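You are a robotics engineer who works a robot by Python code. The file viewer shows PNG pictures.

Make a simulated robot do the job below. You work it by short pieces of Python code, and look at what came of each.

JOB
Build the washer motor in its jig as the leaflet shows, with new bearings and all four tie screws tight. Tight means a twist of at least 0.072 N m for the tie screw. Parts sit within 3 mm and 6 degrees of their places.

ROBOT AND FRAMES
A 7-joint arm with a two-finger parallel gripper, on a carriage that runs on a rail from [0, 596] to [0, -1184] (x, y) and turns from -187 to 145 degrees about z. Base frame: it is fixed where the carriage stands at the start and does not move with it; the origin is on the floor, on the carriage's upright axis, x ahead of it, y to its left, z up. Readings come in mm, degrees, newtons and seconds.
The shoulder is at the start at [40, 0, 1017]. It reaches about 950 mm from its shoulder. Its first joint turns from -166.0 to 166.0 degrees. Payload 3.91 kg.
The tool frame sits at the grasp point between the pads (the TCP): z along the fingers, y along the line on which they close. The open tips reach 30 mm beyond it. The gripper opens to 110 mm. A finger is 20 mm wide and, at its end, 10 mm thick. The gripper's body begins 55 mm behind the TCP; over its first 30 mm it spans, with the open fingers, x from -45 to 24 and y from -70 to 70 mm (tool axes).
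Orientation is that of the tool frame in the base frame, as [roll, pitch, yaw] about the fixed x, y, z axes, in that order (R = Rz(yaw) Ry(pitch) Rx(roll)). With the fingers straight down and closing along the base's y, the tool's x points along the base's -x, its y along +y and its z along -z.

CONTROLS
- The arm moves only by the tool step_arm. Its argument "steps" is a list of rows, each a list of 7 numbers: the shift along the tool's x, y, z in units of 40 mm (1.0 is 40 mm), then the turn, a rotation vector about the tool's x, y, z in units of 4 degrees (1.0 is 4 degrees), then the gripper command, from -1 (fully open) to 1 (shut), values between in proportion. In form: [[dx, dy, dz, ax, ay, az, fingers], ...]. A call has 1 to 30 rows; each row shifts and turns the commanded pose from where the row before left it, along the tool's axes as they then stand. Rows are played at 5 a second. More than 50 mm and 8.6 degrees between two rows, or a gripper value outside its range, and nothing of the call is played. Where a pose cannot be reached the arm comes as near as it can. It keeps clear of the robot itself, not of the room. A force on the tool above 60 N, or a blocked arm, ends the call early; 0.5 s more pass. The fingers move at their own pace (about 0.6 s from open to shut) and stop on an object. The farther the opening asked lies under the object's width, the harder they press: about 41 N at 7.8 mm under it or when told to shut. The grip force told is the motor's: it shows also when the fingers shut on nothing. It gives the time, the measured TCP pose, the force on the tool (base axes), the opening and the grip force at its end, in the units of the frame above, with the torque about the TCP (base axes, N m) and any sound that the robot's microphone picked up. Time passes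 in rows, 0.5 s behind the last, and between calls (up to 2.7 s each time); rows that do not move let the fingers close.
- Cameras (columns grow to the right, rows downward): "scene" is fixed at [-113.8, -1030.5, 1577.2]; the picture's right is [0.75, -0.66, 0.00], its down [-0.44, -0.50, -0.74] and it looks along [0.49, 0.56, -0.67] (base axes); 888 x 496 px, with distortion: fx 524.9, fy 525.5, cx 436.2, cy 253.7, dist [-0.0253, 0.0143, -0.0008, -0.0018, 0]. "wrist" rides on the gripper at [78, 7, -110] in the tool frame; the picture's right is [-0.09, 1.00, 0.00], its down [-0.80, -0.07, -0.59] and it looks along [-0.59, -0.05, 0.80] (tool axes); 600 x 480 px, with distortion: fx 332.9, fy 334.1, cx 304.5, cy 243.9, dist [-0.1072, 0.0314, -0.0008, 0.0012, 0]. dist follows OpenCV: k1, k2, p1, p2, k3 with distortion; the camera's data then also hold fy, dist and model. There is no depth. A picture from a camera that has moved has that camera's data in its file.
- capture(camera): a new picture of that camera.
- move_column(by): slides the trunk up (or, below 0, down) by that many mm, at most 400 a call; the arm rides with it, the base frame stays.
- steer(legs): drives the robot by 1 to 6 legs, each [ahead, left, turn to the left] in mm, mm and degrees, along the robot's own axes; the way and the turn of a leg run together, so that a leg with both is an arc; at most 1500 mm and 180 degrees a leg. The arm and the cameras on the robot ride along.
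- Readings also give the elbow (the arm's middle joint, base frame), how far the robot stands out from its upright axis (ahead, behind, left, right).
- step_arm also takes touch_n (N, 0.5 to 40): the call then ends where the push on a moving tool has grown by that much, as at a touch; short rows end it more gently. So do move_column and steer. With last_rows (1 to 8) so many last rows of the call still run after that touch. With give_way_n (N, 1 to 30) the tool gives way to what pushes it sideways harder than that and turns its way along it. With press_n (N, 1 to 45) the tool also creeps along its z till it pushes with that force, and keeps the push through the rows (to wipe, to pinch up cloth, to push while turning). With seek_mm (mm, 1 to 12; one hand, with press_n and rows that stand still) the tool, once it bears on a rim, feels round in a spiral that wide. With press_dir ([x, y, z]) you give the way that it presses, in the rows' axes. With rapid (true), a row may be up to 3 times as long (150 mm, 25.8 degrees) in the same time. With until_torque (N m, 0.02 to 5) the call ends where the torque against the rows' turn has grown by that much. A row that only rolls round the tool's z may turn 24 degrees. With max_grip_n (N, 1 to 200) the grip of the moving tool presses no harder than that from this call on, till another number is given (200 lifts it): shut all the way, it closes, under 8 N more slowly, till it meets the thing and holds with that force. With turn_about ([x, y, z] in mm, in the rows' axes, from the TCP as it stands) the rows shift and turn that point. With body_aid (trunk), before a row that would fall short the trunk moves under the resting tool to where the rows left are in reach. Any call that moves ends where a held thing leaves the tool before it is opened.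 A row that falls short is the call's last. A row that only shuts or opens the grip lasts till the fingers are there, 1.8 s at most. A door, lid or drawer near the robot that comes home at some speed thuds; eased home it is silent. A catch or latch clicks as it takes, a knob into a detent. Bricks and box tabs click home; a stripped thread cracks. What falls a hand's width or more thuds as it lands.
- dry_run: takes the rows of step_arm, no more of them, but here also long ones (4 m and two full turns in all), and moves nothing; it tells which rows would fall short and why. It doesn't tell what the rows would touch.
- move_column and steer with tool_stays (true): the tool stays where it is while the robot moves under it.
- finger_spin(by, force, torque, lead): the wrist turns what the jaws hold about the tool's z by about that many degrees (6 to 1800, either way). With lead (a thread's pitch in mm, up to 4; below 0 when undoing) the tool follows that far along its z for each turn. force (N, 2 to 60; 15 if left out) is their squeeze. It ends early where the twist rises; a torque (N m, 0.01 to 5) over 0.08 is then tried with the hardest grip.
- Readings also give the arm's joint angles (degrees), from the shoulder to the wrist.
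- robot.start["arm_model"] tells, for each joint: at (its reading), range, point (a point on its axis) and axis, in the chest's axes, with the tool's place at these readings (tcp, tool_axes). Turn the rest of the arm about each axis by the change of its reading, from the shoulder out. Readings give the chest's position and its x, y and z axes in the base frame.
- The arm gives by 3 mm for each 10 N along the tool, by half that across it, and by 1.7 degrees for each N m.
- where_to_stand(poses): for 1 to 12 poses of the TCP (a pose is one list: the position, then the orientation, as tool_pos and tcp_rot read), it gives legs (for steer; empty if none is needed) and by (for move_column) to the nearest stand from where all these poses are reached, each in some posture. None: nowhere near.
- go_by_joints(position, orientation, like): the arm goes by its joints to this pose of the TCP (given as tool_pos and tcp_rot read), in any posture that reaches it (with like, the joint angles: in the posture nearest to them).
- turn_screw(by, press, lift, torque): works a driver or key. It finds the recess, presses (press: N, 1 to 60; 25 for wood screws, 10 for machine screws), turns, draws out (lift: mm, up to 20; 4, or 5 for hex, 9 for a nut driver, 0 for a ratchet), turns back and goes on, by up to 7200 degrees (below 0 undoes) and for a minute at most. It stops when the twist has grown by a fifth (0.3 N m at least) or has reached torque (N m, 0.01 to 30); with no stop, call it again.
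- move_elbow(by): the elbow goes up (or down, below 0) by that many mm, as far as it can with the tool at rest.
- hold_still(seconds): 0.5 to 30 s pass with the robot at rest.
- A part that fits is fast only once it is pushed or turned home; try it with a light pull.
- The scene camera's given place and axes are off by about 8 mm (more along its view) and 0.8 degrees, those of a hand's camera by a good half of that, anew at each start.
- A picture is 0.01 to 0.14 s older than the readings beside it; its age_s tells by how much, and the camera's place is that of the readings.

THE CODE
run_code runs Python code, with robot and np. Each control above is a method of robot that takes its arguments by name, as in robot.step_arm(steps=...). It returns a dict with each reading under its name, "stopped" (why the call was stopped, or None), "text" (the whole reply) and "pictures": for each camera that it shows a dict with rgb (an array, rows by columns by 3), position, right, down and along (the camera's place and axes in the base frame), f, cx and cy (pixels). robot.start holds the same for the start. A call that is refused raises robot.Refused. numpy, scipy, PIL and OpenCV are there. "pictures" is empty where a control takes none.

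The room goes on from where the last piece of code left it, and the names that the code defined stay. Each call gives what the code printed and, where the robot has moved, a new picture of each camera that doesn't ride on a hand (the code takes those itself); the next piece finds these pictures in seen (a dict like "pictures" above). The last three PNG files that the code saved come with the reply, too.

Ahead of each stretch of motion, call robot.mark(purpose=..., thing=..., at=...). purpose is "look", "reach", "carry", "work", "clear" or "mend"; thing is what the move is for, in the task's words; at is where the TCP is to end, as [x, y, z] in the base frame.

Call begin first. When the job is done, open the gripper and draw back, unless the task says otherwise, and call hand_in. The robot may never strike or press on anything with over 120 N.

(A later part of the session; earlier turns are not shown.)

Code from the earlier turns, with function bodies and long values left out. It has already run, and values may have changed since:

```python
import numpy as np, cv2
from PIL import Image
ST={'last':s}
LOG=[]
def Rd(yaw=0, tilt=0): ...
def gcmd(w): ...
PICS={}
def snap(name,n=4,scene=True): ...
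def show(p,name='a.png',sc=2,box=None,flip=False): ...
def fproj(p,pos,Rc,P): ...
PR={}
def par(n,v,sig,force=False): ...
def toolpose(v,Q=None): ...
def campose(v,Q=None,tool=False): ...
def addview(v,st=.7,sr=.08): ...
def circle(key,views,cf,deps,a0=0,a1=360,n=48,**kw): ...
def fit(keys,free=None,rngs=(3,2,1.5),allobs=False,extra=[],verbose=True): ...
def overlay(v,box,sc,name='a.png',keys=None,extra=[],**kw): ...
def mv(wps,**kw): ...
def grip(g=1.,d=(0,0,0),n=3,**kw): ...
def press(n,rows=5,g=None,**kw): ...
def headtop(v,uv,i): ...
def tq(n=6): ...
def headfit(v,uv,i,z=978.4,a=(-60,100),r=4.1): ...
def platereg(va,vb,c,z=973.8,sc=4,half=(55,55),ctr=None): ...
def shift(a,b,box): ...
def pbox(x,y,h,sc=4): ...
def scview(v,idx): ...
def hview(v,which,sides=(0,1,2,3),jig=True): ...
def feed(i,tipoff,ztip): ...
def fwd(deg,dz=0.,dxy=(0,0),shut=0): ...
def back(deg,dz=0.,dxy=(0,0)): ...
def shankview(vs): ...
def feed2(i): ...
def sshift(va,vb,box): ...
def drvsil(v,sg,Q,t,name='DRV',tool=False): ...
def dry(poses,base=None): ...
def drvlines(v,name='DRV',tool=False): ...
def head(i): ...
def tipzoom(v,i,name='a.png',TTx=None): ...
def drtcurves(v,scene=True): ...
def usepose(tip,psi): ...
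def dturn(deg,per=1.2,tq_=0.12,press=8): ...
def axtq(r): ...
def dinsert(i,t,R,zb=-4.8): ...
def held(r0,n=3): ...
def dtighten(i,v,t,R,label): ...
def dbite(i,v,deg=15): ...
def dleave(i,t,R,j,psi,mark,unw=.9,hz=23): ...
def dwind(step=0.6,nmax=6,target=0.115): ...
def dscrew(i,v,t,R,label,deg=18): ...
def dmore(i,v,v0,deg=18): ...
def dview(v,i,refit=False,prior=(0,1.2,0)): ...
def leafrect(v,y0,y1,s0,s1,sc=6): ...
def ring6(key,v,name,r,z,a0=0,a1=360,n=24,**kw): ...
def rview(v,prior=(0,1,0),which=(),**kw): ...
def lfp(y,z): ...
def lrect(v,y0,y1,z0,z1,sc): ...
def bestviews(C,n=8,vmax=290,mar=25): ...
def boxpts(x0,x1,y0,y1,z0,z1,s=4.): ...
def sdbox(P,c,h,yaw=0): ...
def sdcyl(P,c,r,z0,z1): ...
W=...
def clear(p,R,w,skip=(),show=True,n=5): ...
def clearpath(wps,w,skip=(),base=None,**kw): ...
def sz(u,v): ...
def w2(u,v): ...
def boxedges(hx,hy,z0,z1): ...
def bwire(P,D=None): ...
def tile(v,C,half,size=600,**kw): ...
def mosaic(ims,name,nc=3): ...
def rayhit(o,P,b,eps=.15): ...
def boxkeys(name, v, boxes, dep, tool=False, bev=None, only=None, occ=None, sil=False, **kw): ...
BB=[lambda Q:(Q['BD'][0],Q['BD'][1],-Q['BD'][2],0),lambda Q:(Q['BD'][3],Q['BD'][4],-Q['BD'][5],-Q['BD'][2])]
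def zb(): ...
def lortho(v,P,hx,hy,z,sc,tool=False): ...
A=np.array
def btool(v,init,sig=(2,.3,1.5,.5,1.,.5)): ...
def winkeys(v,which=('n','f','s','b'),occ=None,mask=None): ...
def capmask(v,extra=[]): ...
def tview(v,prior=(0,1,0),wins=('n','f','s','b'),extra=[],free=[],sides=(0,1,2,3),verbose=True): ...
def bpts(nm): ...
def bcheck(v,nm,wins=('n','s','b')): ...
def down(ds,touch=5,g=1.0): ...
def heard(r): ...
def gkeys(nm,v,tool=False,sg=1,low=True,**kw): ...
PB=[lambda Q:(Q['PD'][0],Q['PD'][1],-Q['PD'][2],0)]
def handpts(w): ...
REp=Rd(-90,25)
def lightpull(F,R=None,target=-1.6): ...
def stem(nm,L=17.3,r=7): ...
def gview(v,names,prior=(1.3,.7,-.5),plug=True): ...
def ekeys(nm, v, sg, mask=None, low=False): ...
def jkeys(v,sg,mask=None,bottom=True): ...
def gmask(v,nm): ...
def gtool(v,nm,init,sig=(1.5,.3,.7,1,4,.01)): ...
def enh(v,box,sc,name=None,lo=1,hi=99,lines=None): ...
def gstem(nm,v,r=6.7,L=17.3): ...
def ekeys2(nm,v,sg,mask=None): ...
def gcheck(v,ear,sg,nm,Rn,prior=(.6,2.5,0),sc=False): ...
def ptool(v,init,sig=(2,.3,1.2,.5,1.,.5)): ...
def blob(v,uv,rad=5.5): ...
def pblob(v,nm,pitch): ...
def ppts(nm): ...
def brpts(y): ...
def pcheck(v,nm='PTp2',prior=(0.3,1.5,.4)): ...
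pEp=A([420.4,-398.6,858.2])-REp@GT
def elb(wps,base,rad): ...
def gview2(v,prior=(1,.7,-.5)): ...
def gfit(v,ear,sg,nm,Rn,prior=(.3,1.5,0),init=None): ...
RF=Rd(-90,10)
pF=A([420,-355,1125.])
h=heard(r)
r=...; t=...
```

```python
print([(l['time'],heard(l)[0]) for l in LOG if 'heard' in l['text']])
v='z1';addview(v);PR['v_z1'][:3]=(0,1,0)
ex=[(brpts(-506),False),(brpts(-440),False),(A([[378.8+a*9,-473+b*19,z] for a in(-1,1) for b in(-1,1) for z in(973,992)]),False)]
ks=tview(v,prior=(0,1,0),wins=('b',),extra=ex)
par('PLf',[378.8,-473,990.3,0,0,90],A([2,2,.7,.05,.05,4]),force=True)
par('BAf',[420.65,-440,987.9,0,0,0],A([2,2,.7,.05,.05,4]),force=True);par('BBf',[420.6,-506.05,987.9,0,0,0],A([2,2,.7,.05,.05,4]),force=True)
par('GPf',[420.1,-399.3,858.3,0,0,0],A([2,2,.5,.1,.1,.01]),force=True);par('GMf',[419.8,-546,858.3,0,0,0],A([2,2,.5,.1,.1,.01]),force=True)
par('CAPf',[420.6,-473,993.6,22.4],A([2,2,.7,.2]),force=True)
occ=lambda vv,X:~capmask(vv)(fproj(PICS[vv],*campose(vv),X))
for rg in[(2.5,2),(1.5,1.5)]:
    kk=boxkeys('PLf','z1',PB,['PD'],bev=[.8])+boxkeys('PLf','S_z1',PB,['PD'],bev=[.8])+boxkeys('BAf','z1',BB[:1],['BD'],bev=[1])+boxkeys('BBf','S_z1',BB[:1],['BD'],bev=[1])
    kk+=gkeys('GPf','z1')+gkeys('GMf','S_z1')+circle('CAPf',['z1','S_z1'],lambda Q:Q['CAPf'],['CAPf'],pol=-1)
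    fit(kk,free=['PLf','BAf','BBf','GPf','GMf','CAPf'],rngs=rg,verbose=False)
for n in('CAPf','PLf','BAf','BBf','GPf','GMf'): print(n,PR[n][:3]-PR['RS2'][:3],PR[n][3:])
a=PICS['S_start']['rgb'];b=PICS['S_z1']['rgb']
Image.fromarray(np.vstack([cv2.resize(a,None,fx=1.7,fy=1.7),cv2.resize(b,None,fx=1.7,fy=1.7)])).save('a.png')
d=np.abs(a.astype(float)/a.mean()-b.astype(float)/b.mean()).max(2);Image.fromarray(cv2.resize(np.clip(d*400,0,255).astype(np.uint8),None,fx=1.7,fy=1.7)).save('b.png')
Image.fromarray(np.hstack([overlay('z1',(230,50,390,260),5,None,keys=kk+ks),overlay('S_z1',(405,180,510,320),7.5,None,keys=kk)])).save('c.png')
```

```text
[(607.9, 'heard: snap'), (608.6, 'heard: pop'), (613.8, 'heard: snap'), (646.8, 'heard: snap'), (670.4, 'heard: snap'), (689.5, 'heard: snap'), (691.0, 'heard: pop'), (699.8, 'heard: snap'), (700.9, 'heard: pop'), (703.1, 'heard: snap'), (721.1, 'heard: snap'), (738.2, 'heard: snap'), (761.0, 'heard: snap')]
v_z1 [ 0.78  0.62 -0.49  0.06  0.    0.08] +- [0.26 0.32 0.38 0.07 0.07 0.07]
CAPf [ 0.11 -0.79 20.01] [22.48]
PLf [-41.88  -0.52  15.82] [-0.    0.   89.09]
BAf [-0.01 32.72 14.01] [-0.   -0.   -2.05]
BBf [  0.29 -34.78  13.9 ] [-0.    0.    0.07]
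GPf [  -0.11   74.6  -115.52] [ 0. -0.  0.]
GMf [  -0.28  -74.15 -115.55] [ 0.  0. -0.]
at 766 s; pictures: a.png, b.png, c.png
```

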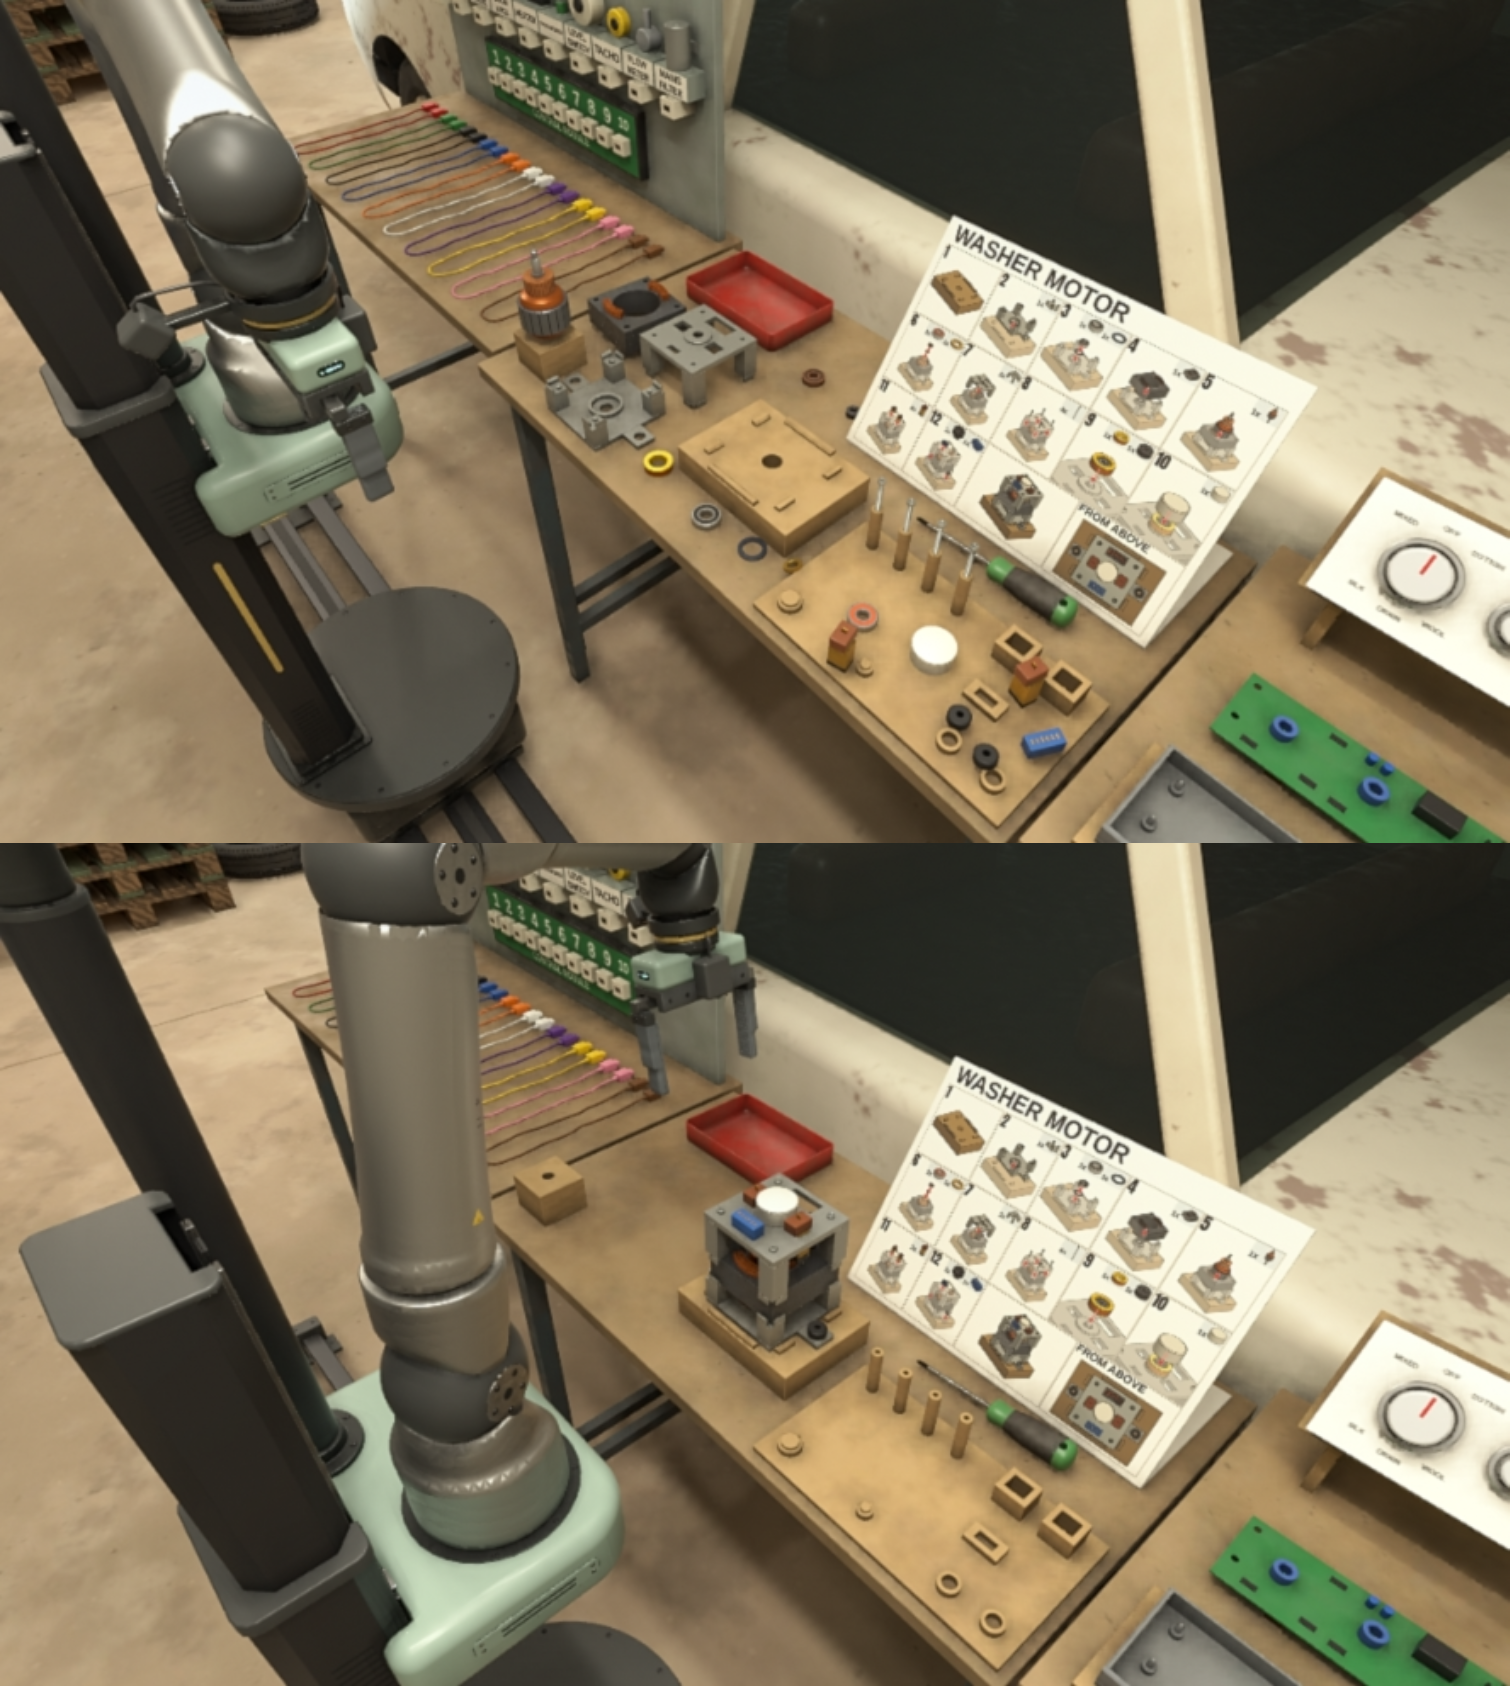

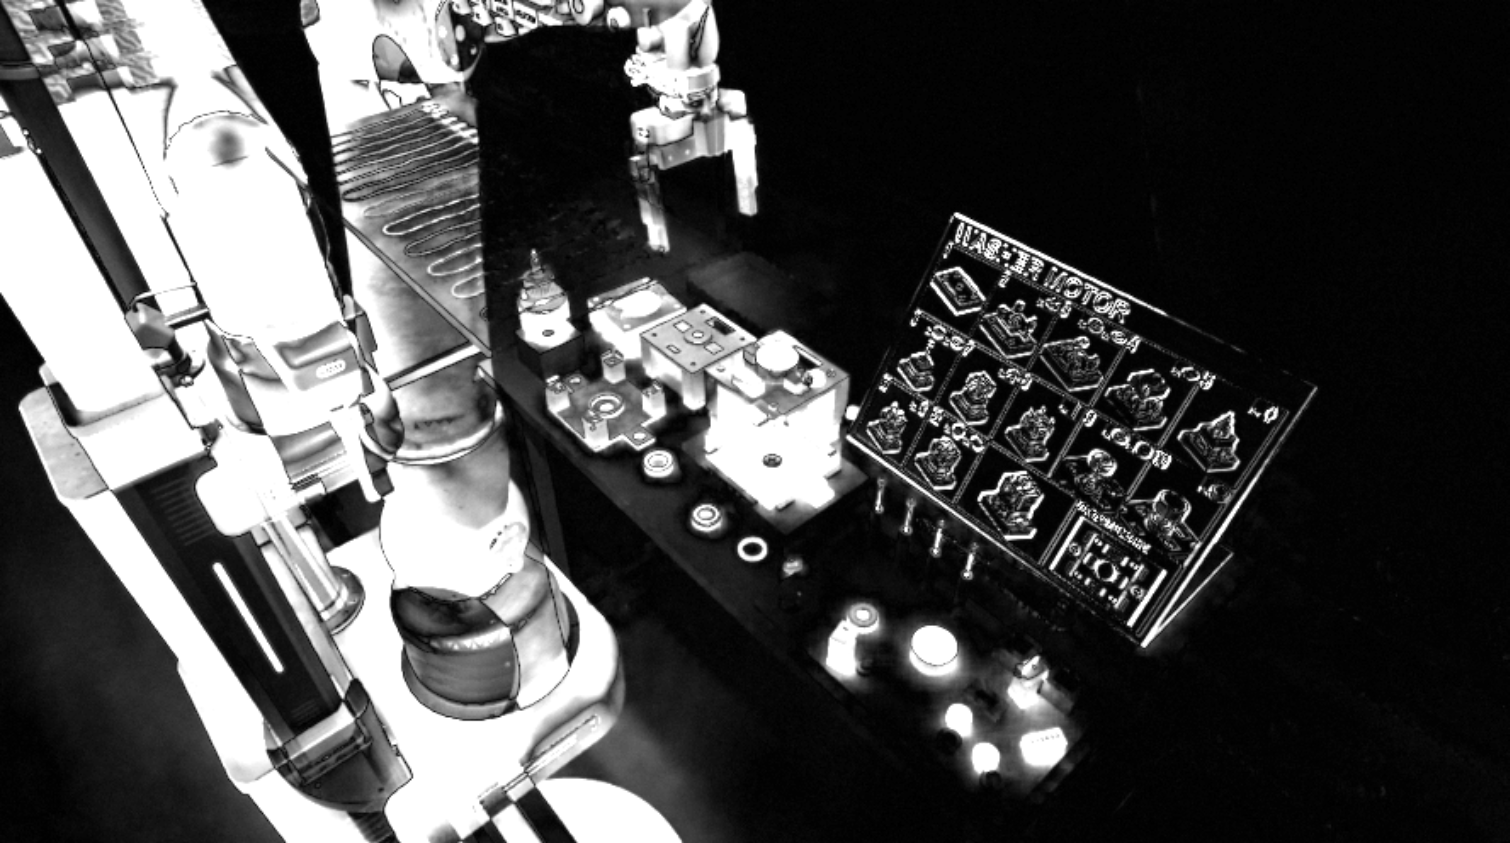

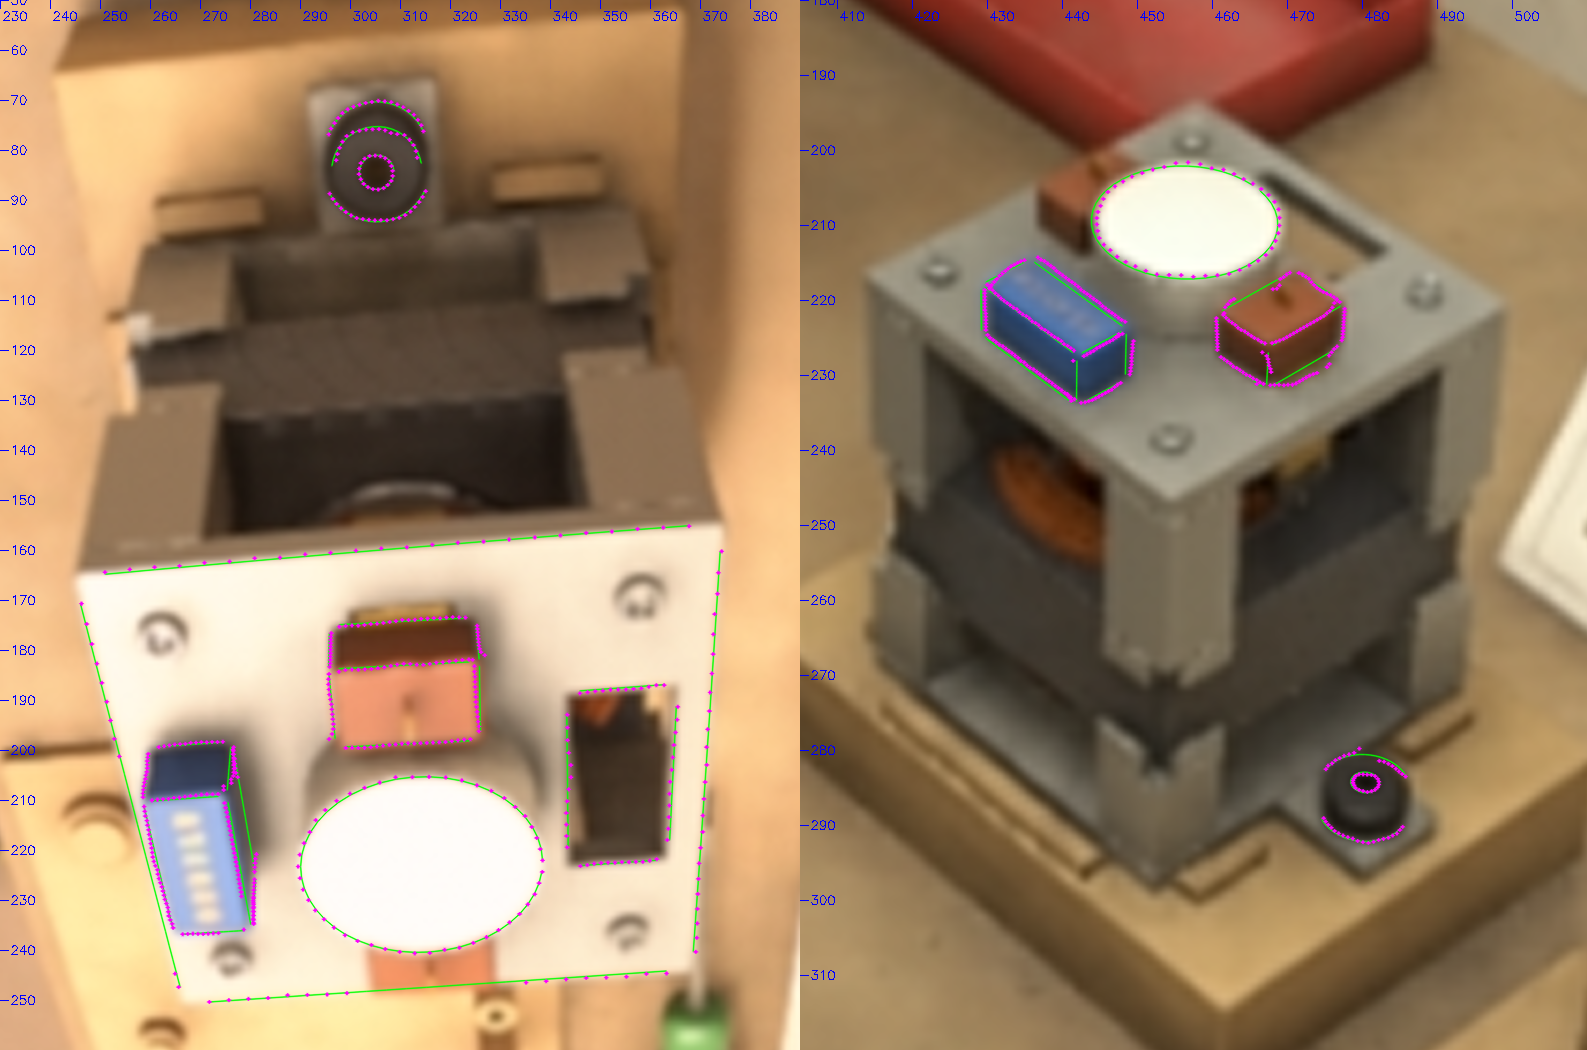

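```python
def shift(a,b,box):
    x0,y0,x1,y1=box;ga=cv2.cvtColor(a,cv2.COLOR_RGB2GRAY).astype(np.float32);gb=cv2.cvtColor(b,cv2.COLOR_RGB2GRAY).astype(np.float32)
    T=cv2.resize(ga[y0:y1,x0:x1],None,fx=4,fy=4,interpolation=cv2.INTER_CUBIC);I=cv2.resize(gb[y0-5:y1+5,x0-5:x1+5],None,fx=4,fy=4,interpolation=cv2.INTER_CUBIC)
    m=cv2.matchTemplate(I,T,cv2.TM_CCOEFF_NORMED);_,s,_,l=cv2.minMaxLoc(m);return (l[0]/4-5,l[1]/4-5) if s>.9 else None
a=PICS['S_start']['rgb'];last=None
for k in PICS:
    if k.startswith('S_'):
        s=(shift(a,PICS[k]['rgb'],(700,225,765,285)),shift(a,PICS[k]['rgb'],(530,150,590,200)))
        print(k[2:],s,end=' | ')
```

```text
start ((0.0, 0.0), (0.0, 0.0)) | leaf ((0.0, 0.0), None) | jig ((0.0, 0.0), (0.0, 0.0)) | fs ((0.0, 0.0), (0.0, 0.0)) | fs3 ((0.0, 0.0), (0.0, 0.0)) | fs4 ((0.0, 0.0), (0.0, 0.0)) | fs5 ((0.0, 0.0), (0.0, 0.0)) | ww ((0.0, 0.0), (0.0, 0.0)) | ww4 ((0.0, 0.0), (0.0, 0.0)) | b1 ((0.0, 0.0), (0.0, 0.0)) | st ((0.0, 0.0), (0.0, 0.0)) | st4 ((0.0, 0.0), (0.0, 0.0)) | st5 ((0.0, 0.0), (0.0, 0.0)) | ro ((0.0, 0.0), (0.0, 0.0)) | ro3 ((0.0, 0.0), (0.0, 0.0)) | ro4 ((0.0, 0.0), (0.0, 0.0)) | ro5 ((0.0, 0.0), (0.0, 0.0)) | sp ((0.0, 0.0), (0.0, 0.0)) | sp5 ((0.0, 0.0), (0.0, 0.0)) | b2 ((0.0, 0.0), (0.0, 0.0)) | b2b ((0.0, 0.0), (0.0, 0.0)) | rs ((0.0, 0.0), (0.0, 0.0)) | rs3 ((0.0, 0.0), (0.0, 0.0)) | rs4 ((0.0, 0.0), (0.0, 0.0)) | rs5 ((0.0, 0.0), (0.0, 0.0)) | s1 ((0.0, 0.0), None) | s1h ((0.0, 0.0), (0.0, 0.0)) | s1i ((0.0, 0.0), (0.0, 0.0)) | s1j ((0.0, 0.0), (0.0, 0.0)) | t0 ((0.0, 0.0), (0.0, 0.0)) | s2 ((0.0, 0.0), None) | s2h ((0.0, 0.0), (0.0, 0.0)) | s2i ((0.0, 0.0), (0.0, 0.0)) | s3 ((0.0, 0.0), None) | s3h ((0.0, 0.0), (0.0, 0.0)) | s3h2 ((0.0, 0.0), (0.0, 0.0)) | s3i ((0.0, 0.0), (0.0, 0.0)) | s4 ((0.0, 0.0), None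) | s4h ((0.0, 0.0), (0.0, 0.0)) | s4h2 ((0.0, 0.0), (0.0, 0.0)) | s4i ((0.0, 0.0), (0.0, 0.0)) | d0 ((0.0, 0.0), (0.0, 0.0)) | d1 (None, (0.0, 0.0)) | d3 ((0.0, 0.0), (0.0, 0.0)) | d4 ((0.0, 0.0), (0.0, 0.0)) | d5 ((0.0, 0.0), (0.0, 0.0)) | d6 ((0.0, 0.0), (0.0, 0.0)) | d7 ((0.0, 0.0), (0.0, 0.0)) | d8 ((0.0, 0.0), (0.0, 0.0)) | d9 ((0.0, 0.0), (0.0, 0.0)) | d10 ((0.0, 0.0), (0.0, 0.0)) | d11 ((0.0, 0.0), (0.0, 0.0)) | d12 ((0.0, 0.0), (0.0, 0.0)) | d13 ((0.0, 0.0), (0.0, 0.0)) | d14 ((0.0, 0.0), (0.0, 0.0)) | d15 ((0.0, 0.0), (0.0, 0.0)) | d16 ((0.0, 0.0), (0.0, 0.0)) | d16a ((0.0, 0.0), (0.0, 0.0)) | d16b ((0.0, 0.0), (0.0, 0.0)) | d17 ((0.0, 0.0), (0.0, 0.0)) | d18 ((0.0, 0.0), (0.0, 0.0)) | d18a ((0.0, 0.0), (0.0, 0.0)) | d18b ((0.0, 0.0), (0.0, 0.0)) | d19 ((0.0, 0.0), (0.0, 0.0)) | d20 ((0.0, 0.0), (0.0, 0.0)) | d20a ((0.0, 0.0), (0.0, 0.0)) | d20b ((0.0, 0.0), (0.0, 0.0)) | d21 (None, (0.0, 0.0)) | m1 ((-1.5, -0.75), None) | m3 ((-1.5, -0.75), (0.75, -1.5)) | n0 ((-1.5, -0.75), (0.75, -1.5)) | c1 ((-1.5, -0.75), (0.75, -1.5)) | c3 ((-1.5, -0.75), (0.75, -1.5)) | k1 ((-1.5, -0.75), None) | k3 ((-1.5, -0.75), (0.75, -1.5)) | e1 ((-1.5, -0.75), None) | e3 ((-1.5, -0.75), None) | e4 ((-1.5, -0.75), (0.75, -1.5)) | f1 ((-1.5, -0.75), (0.75, -1.5)) | g1 ((-1.5, -0.75), None) | g2 ((-1.5, -0.75), None) | g5 ((-1.5, -0.75), None) | p1 ((-1.5, -0.75), None) | h1 ((-1.5, -0.75), (0.75, -1.5)) | h4 ((-1.5, -0.75), (0.75, -1.5)) | z1 ((-1.5, -0.75), (0.75, -1.5)) |
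at 766 s; pictures: none, as the robot has not moved
```

```python
from PIL import Image
for cam in ["scene","wrist"]:
    r = robot.capture(camera=cam)
    p = r["pictures"][cam]
    im = Image.fromarray(np.asarray(p["rgb"]).astype(np.uint8))
    im = im.resize((im.width*2, im.height*2), Image.LANCZOS)
    im.save(f"last_{cam}.png")
print(r["text"])
```

```text
taken
at 766 s; pictures: last_scene.png, last_wrist.png
```

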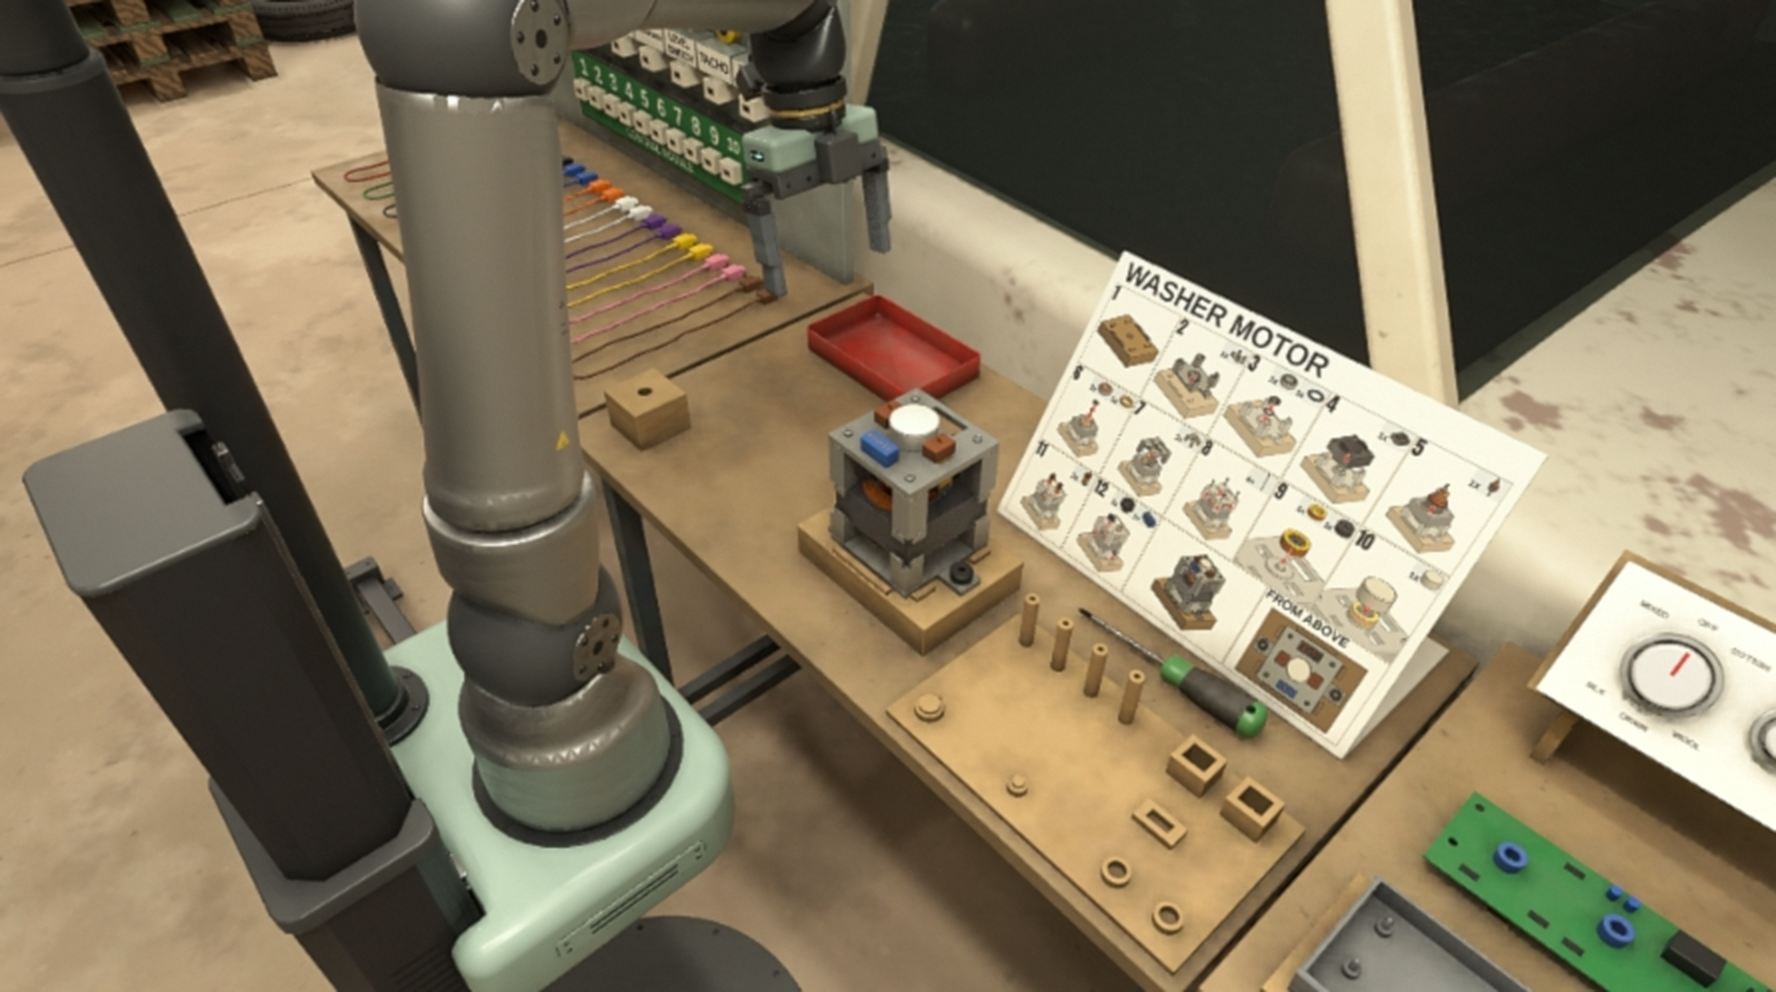

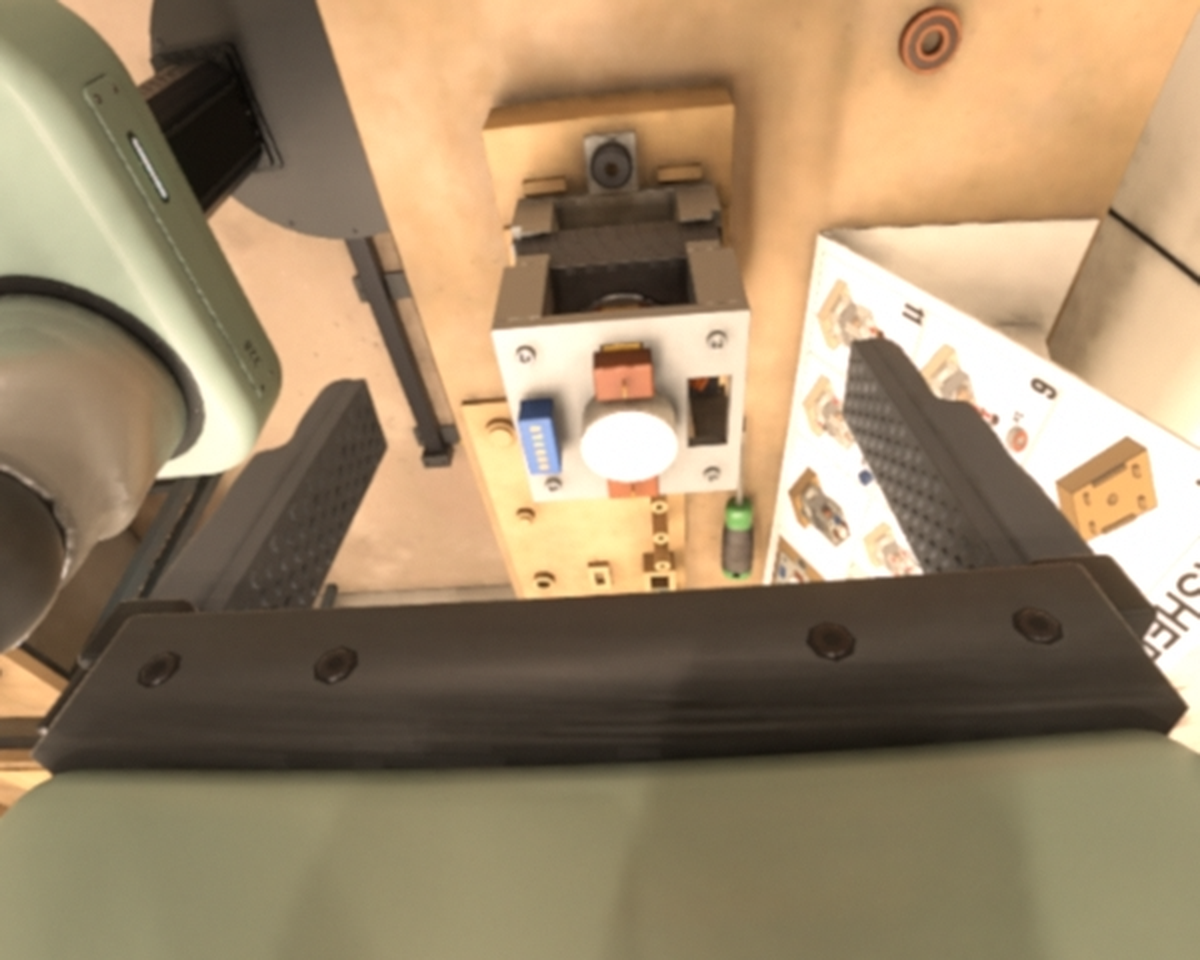

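Request:
hand_in()

```text
Handed in.
```

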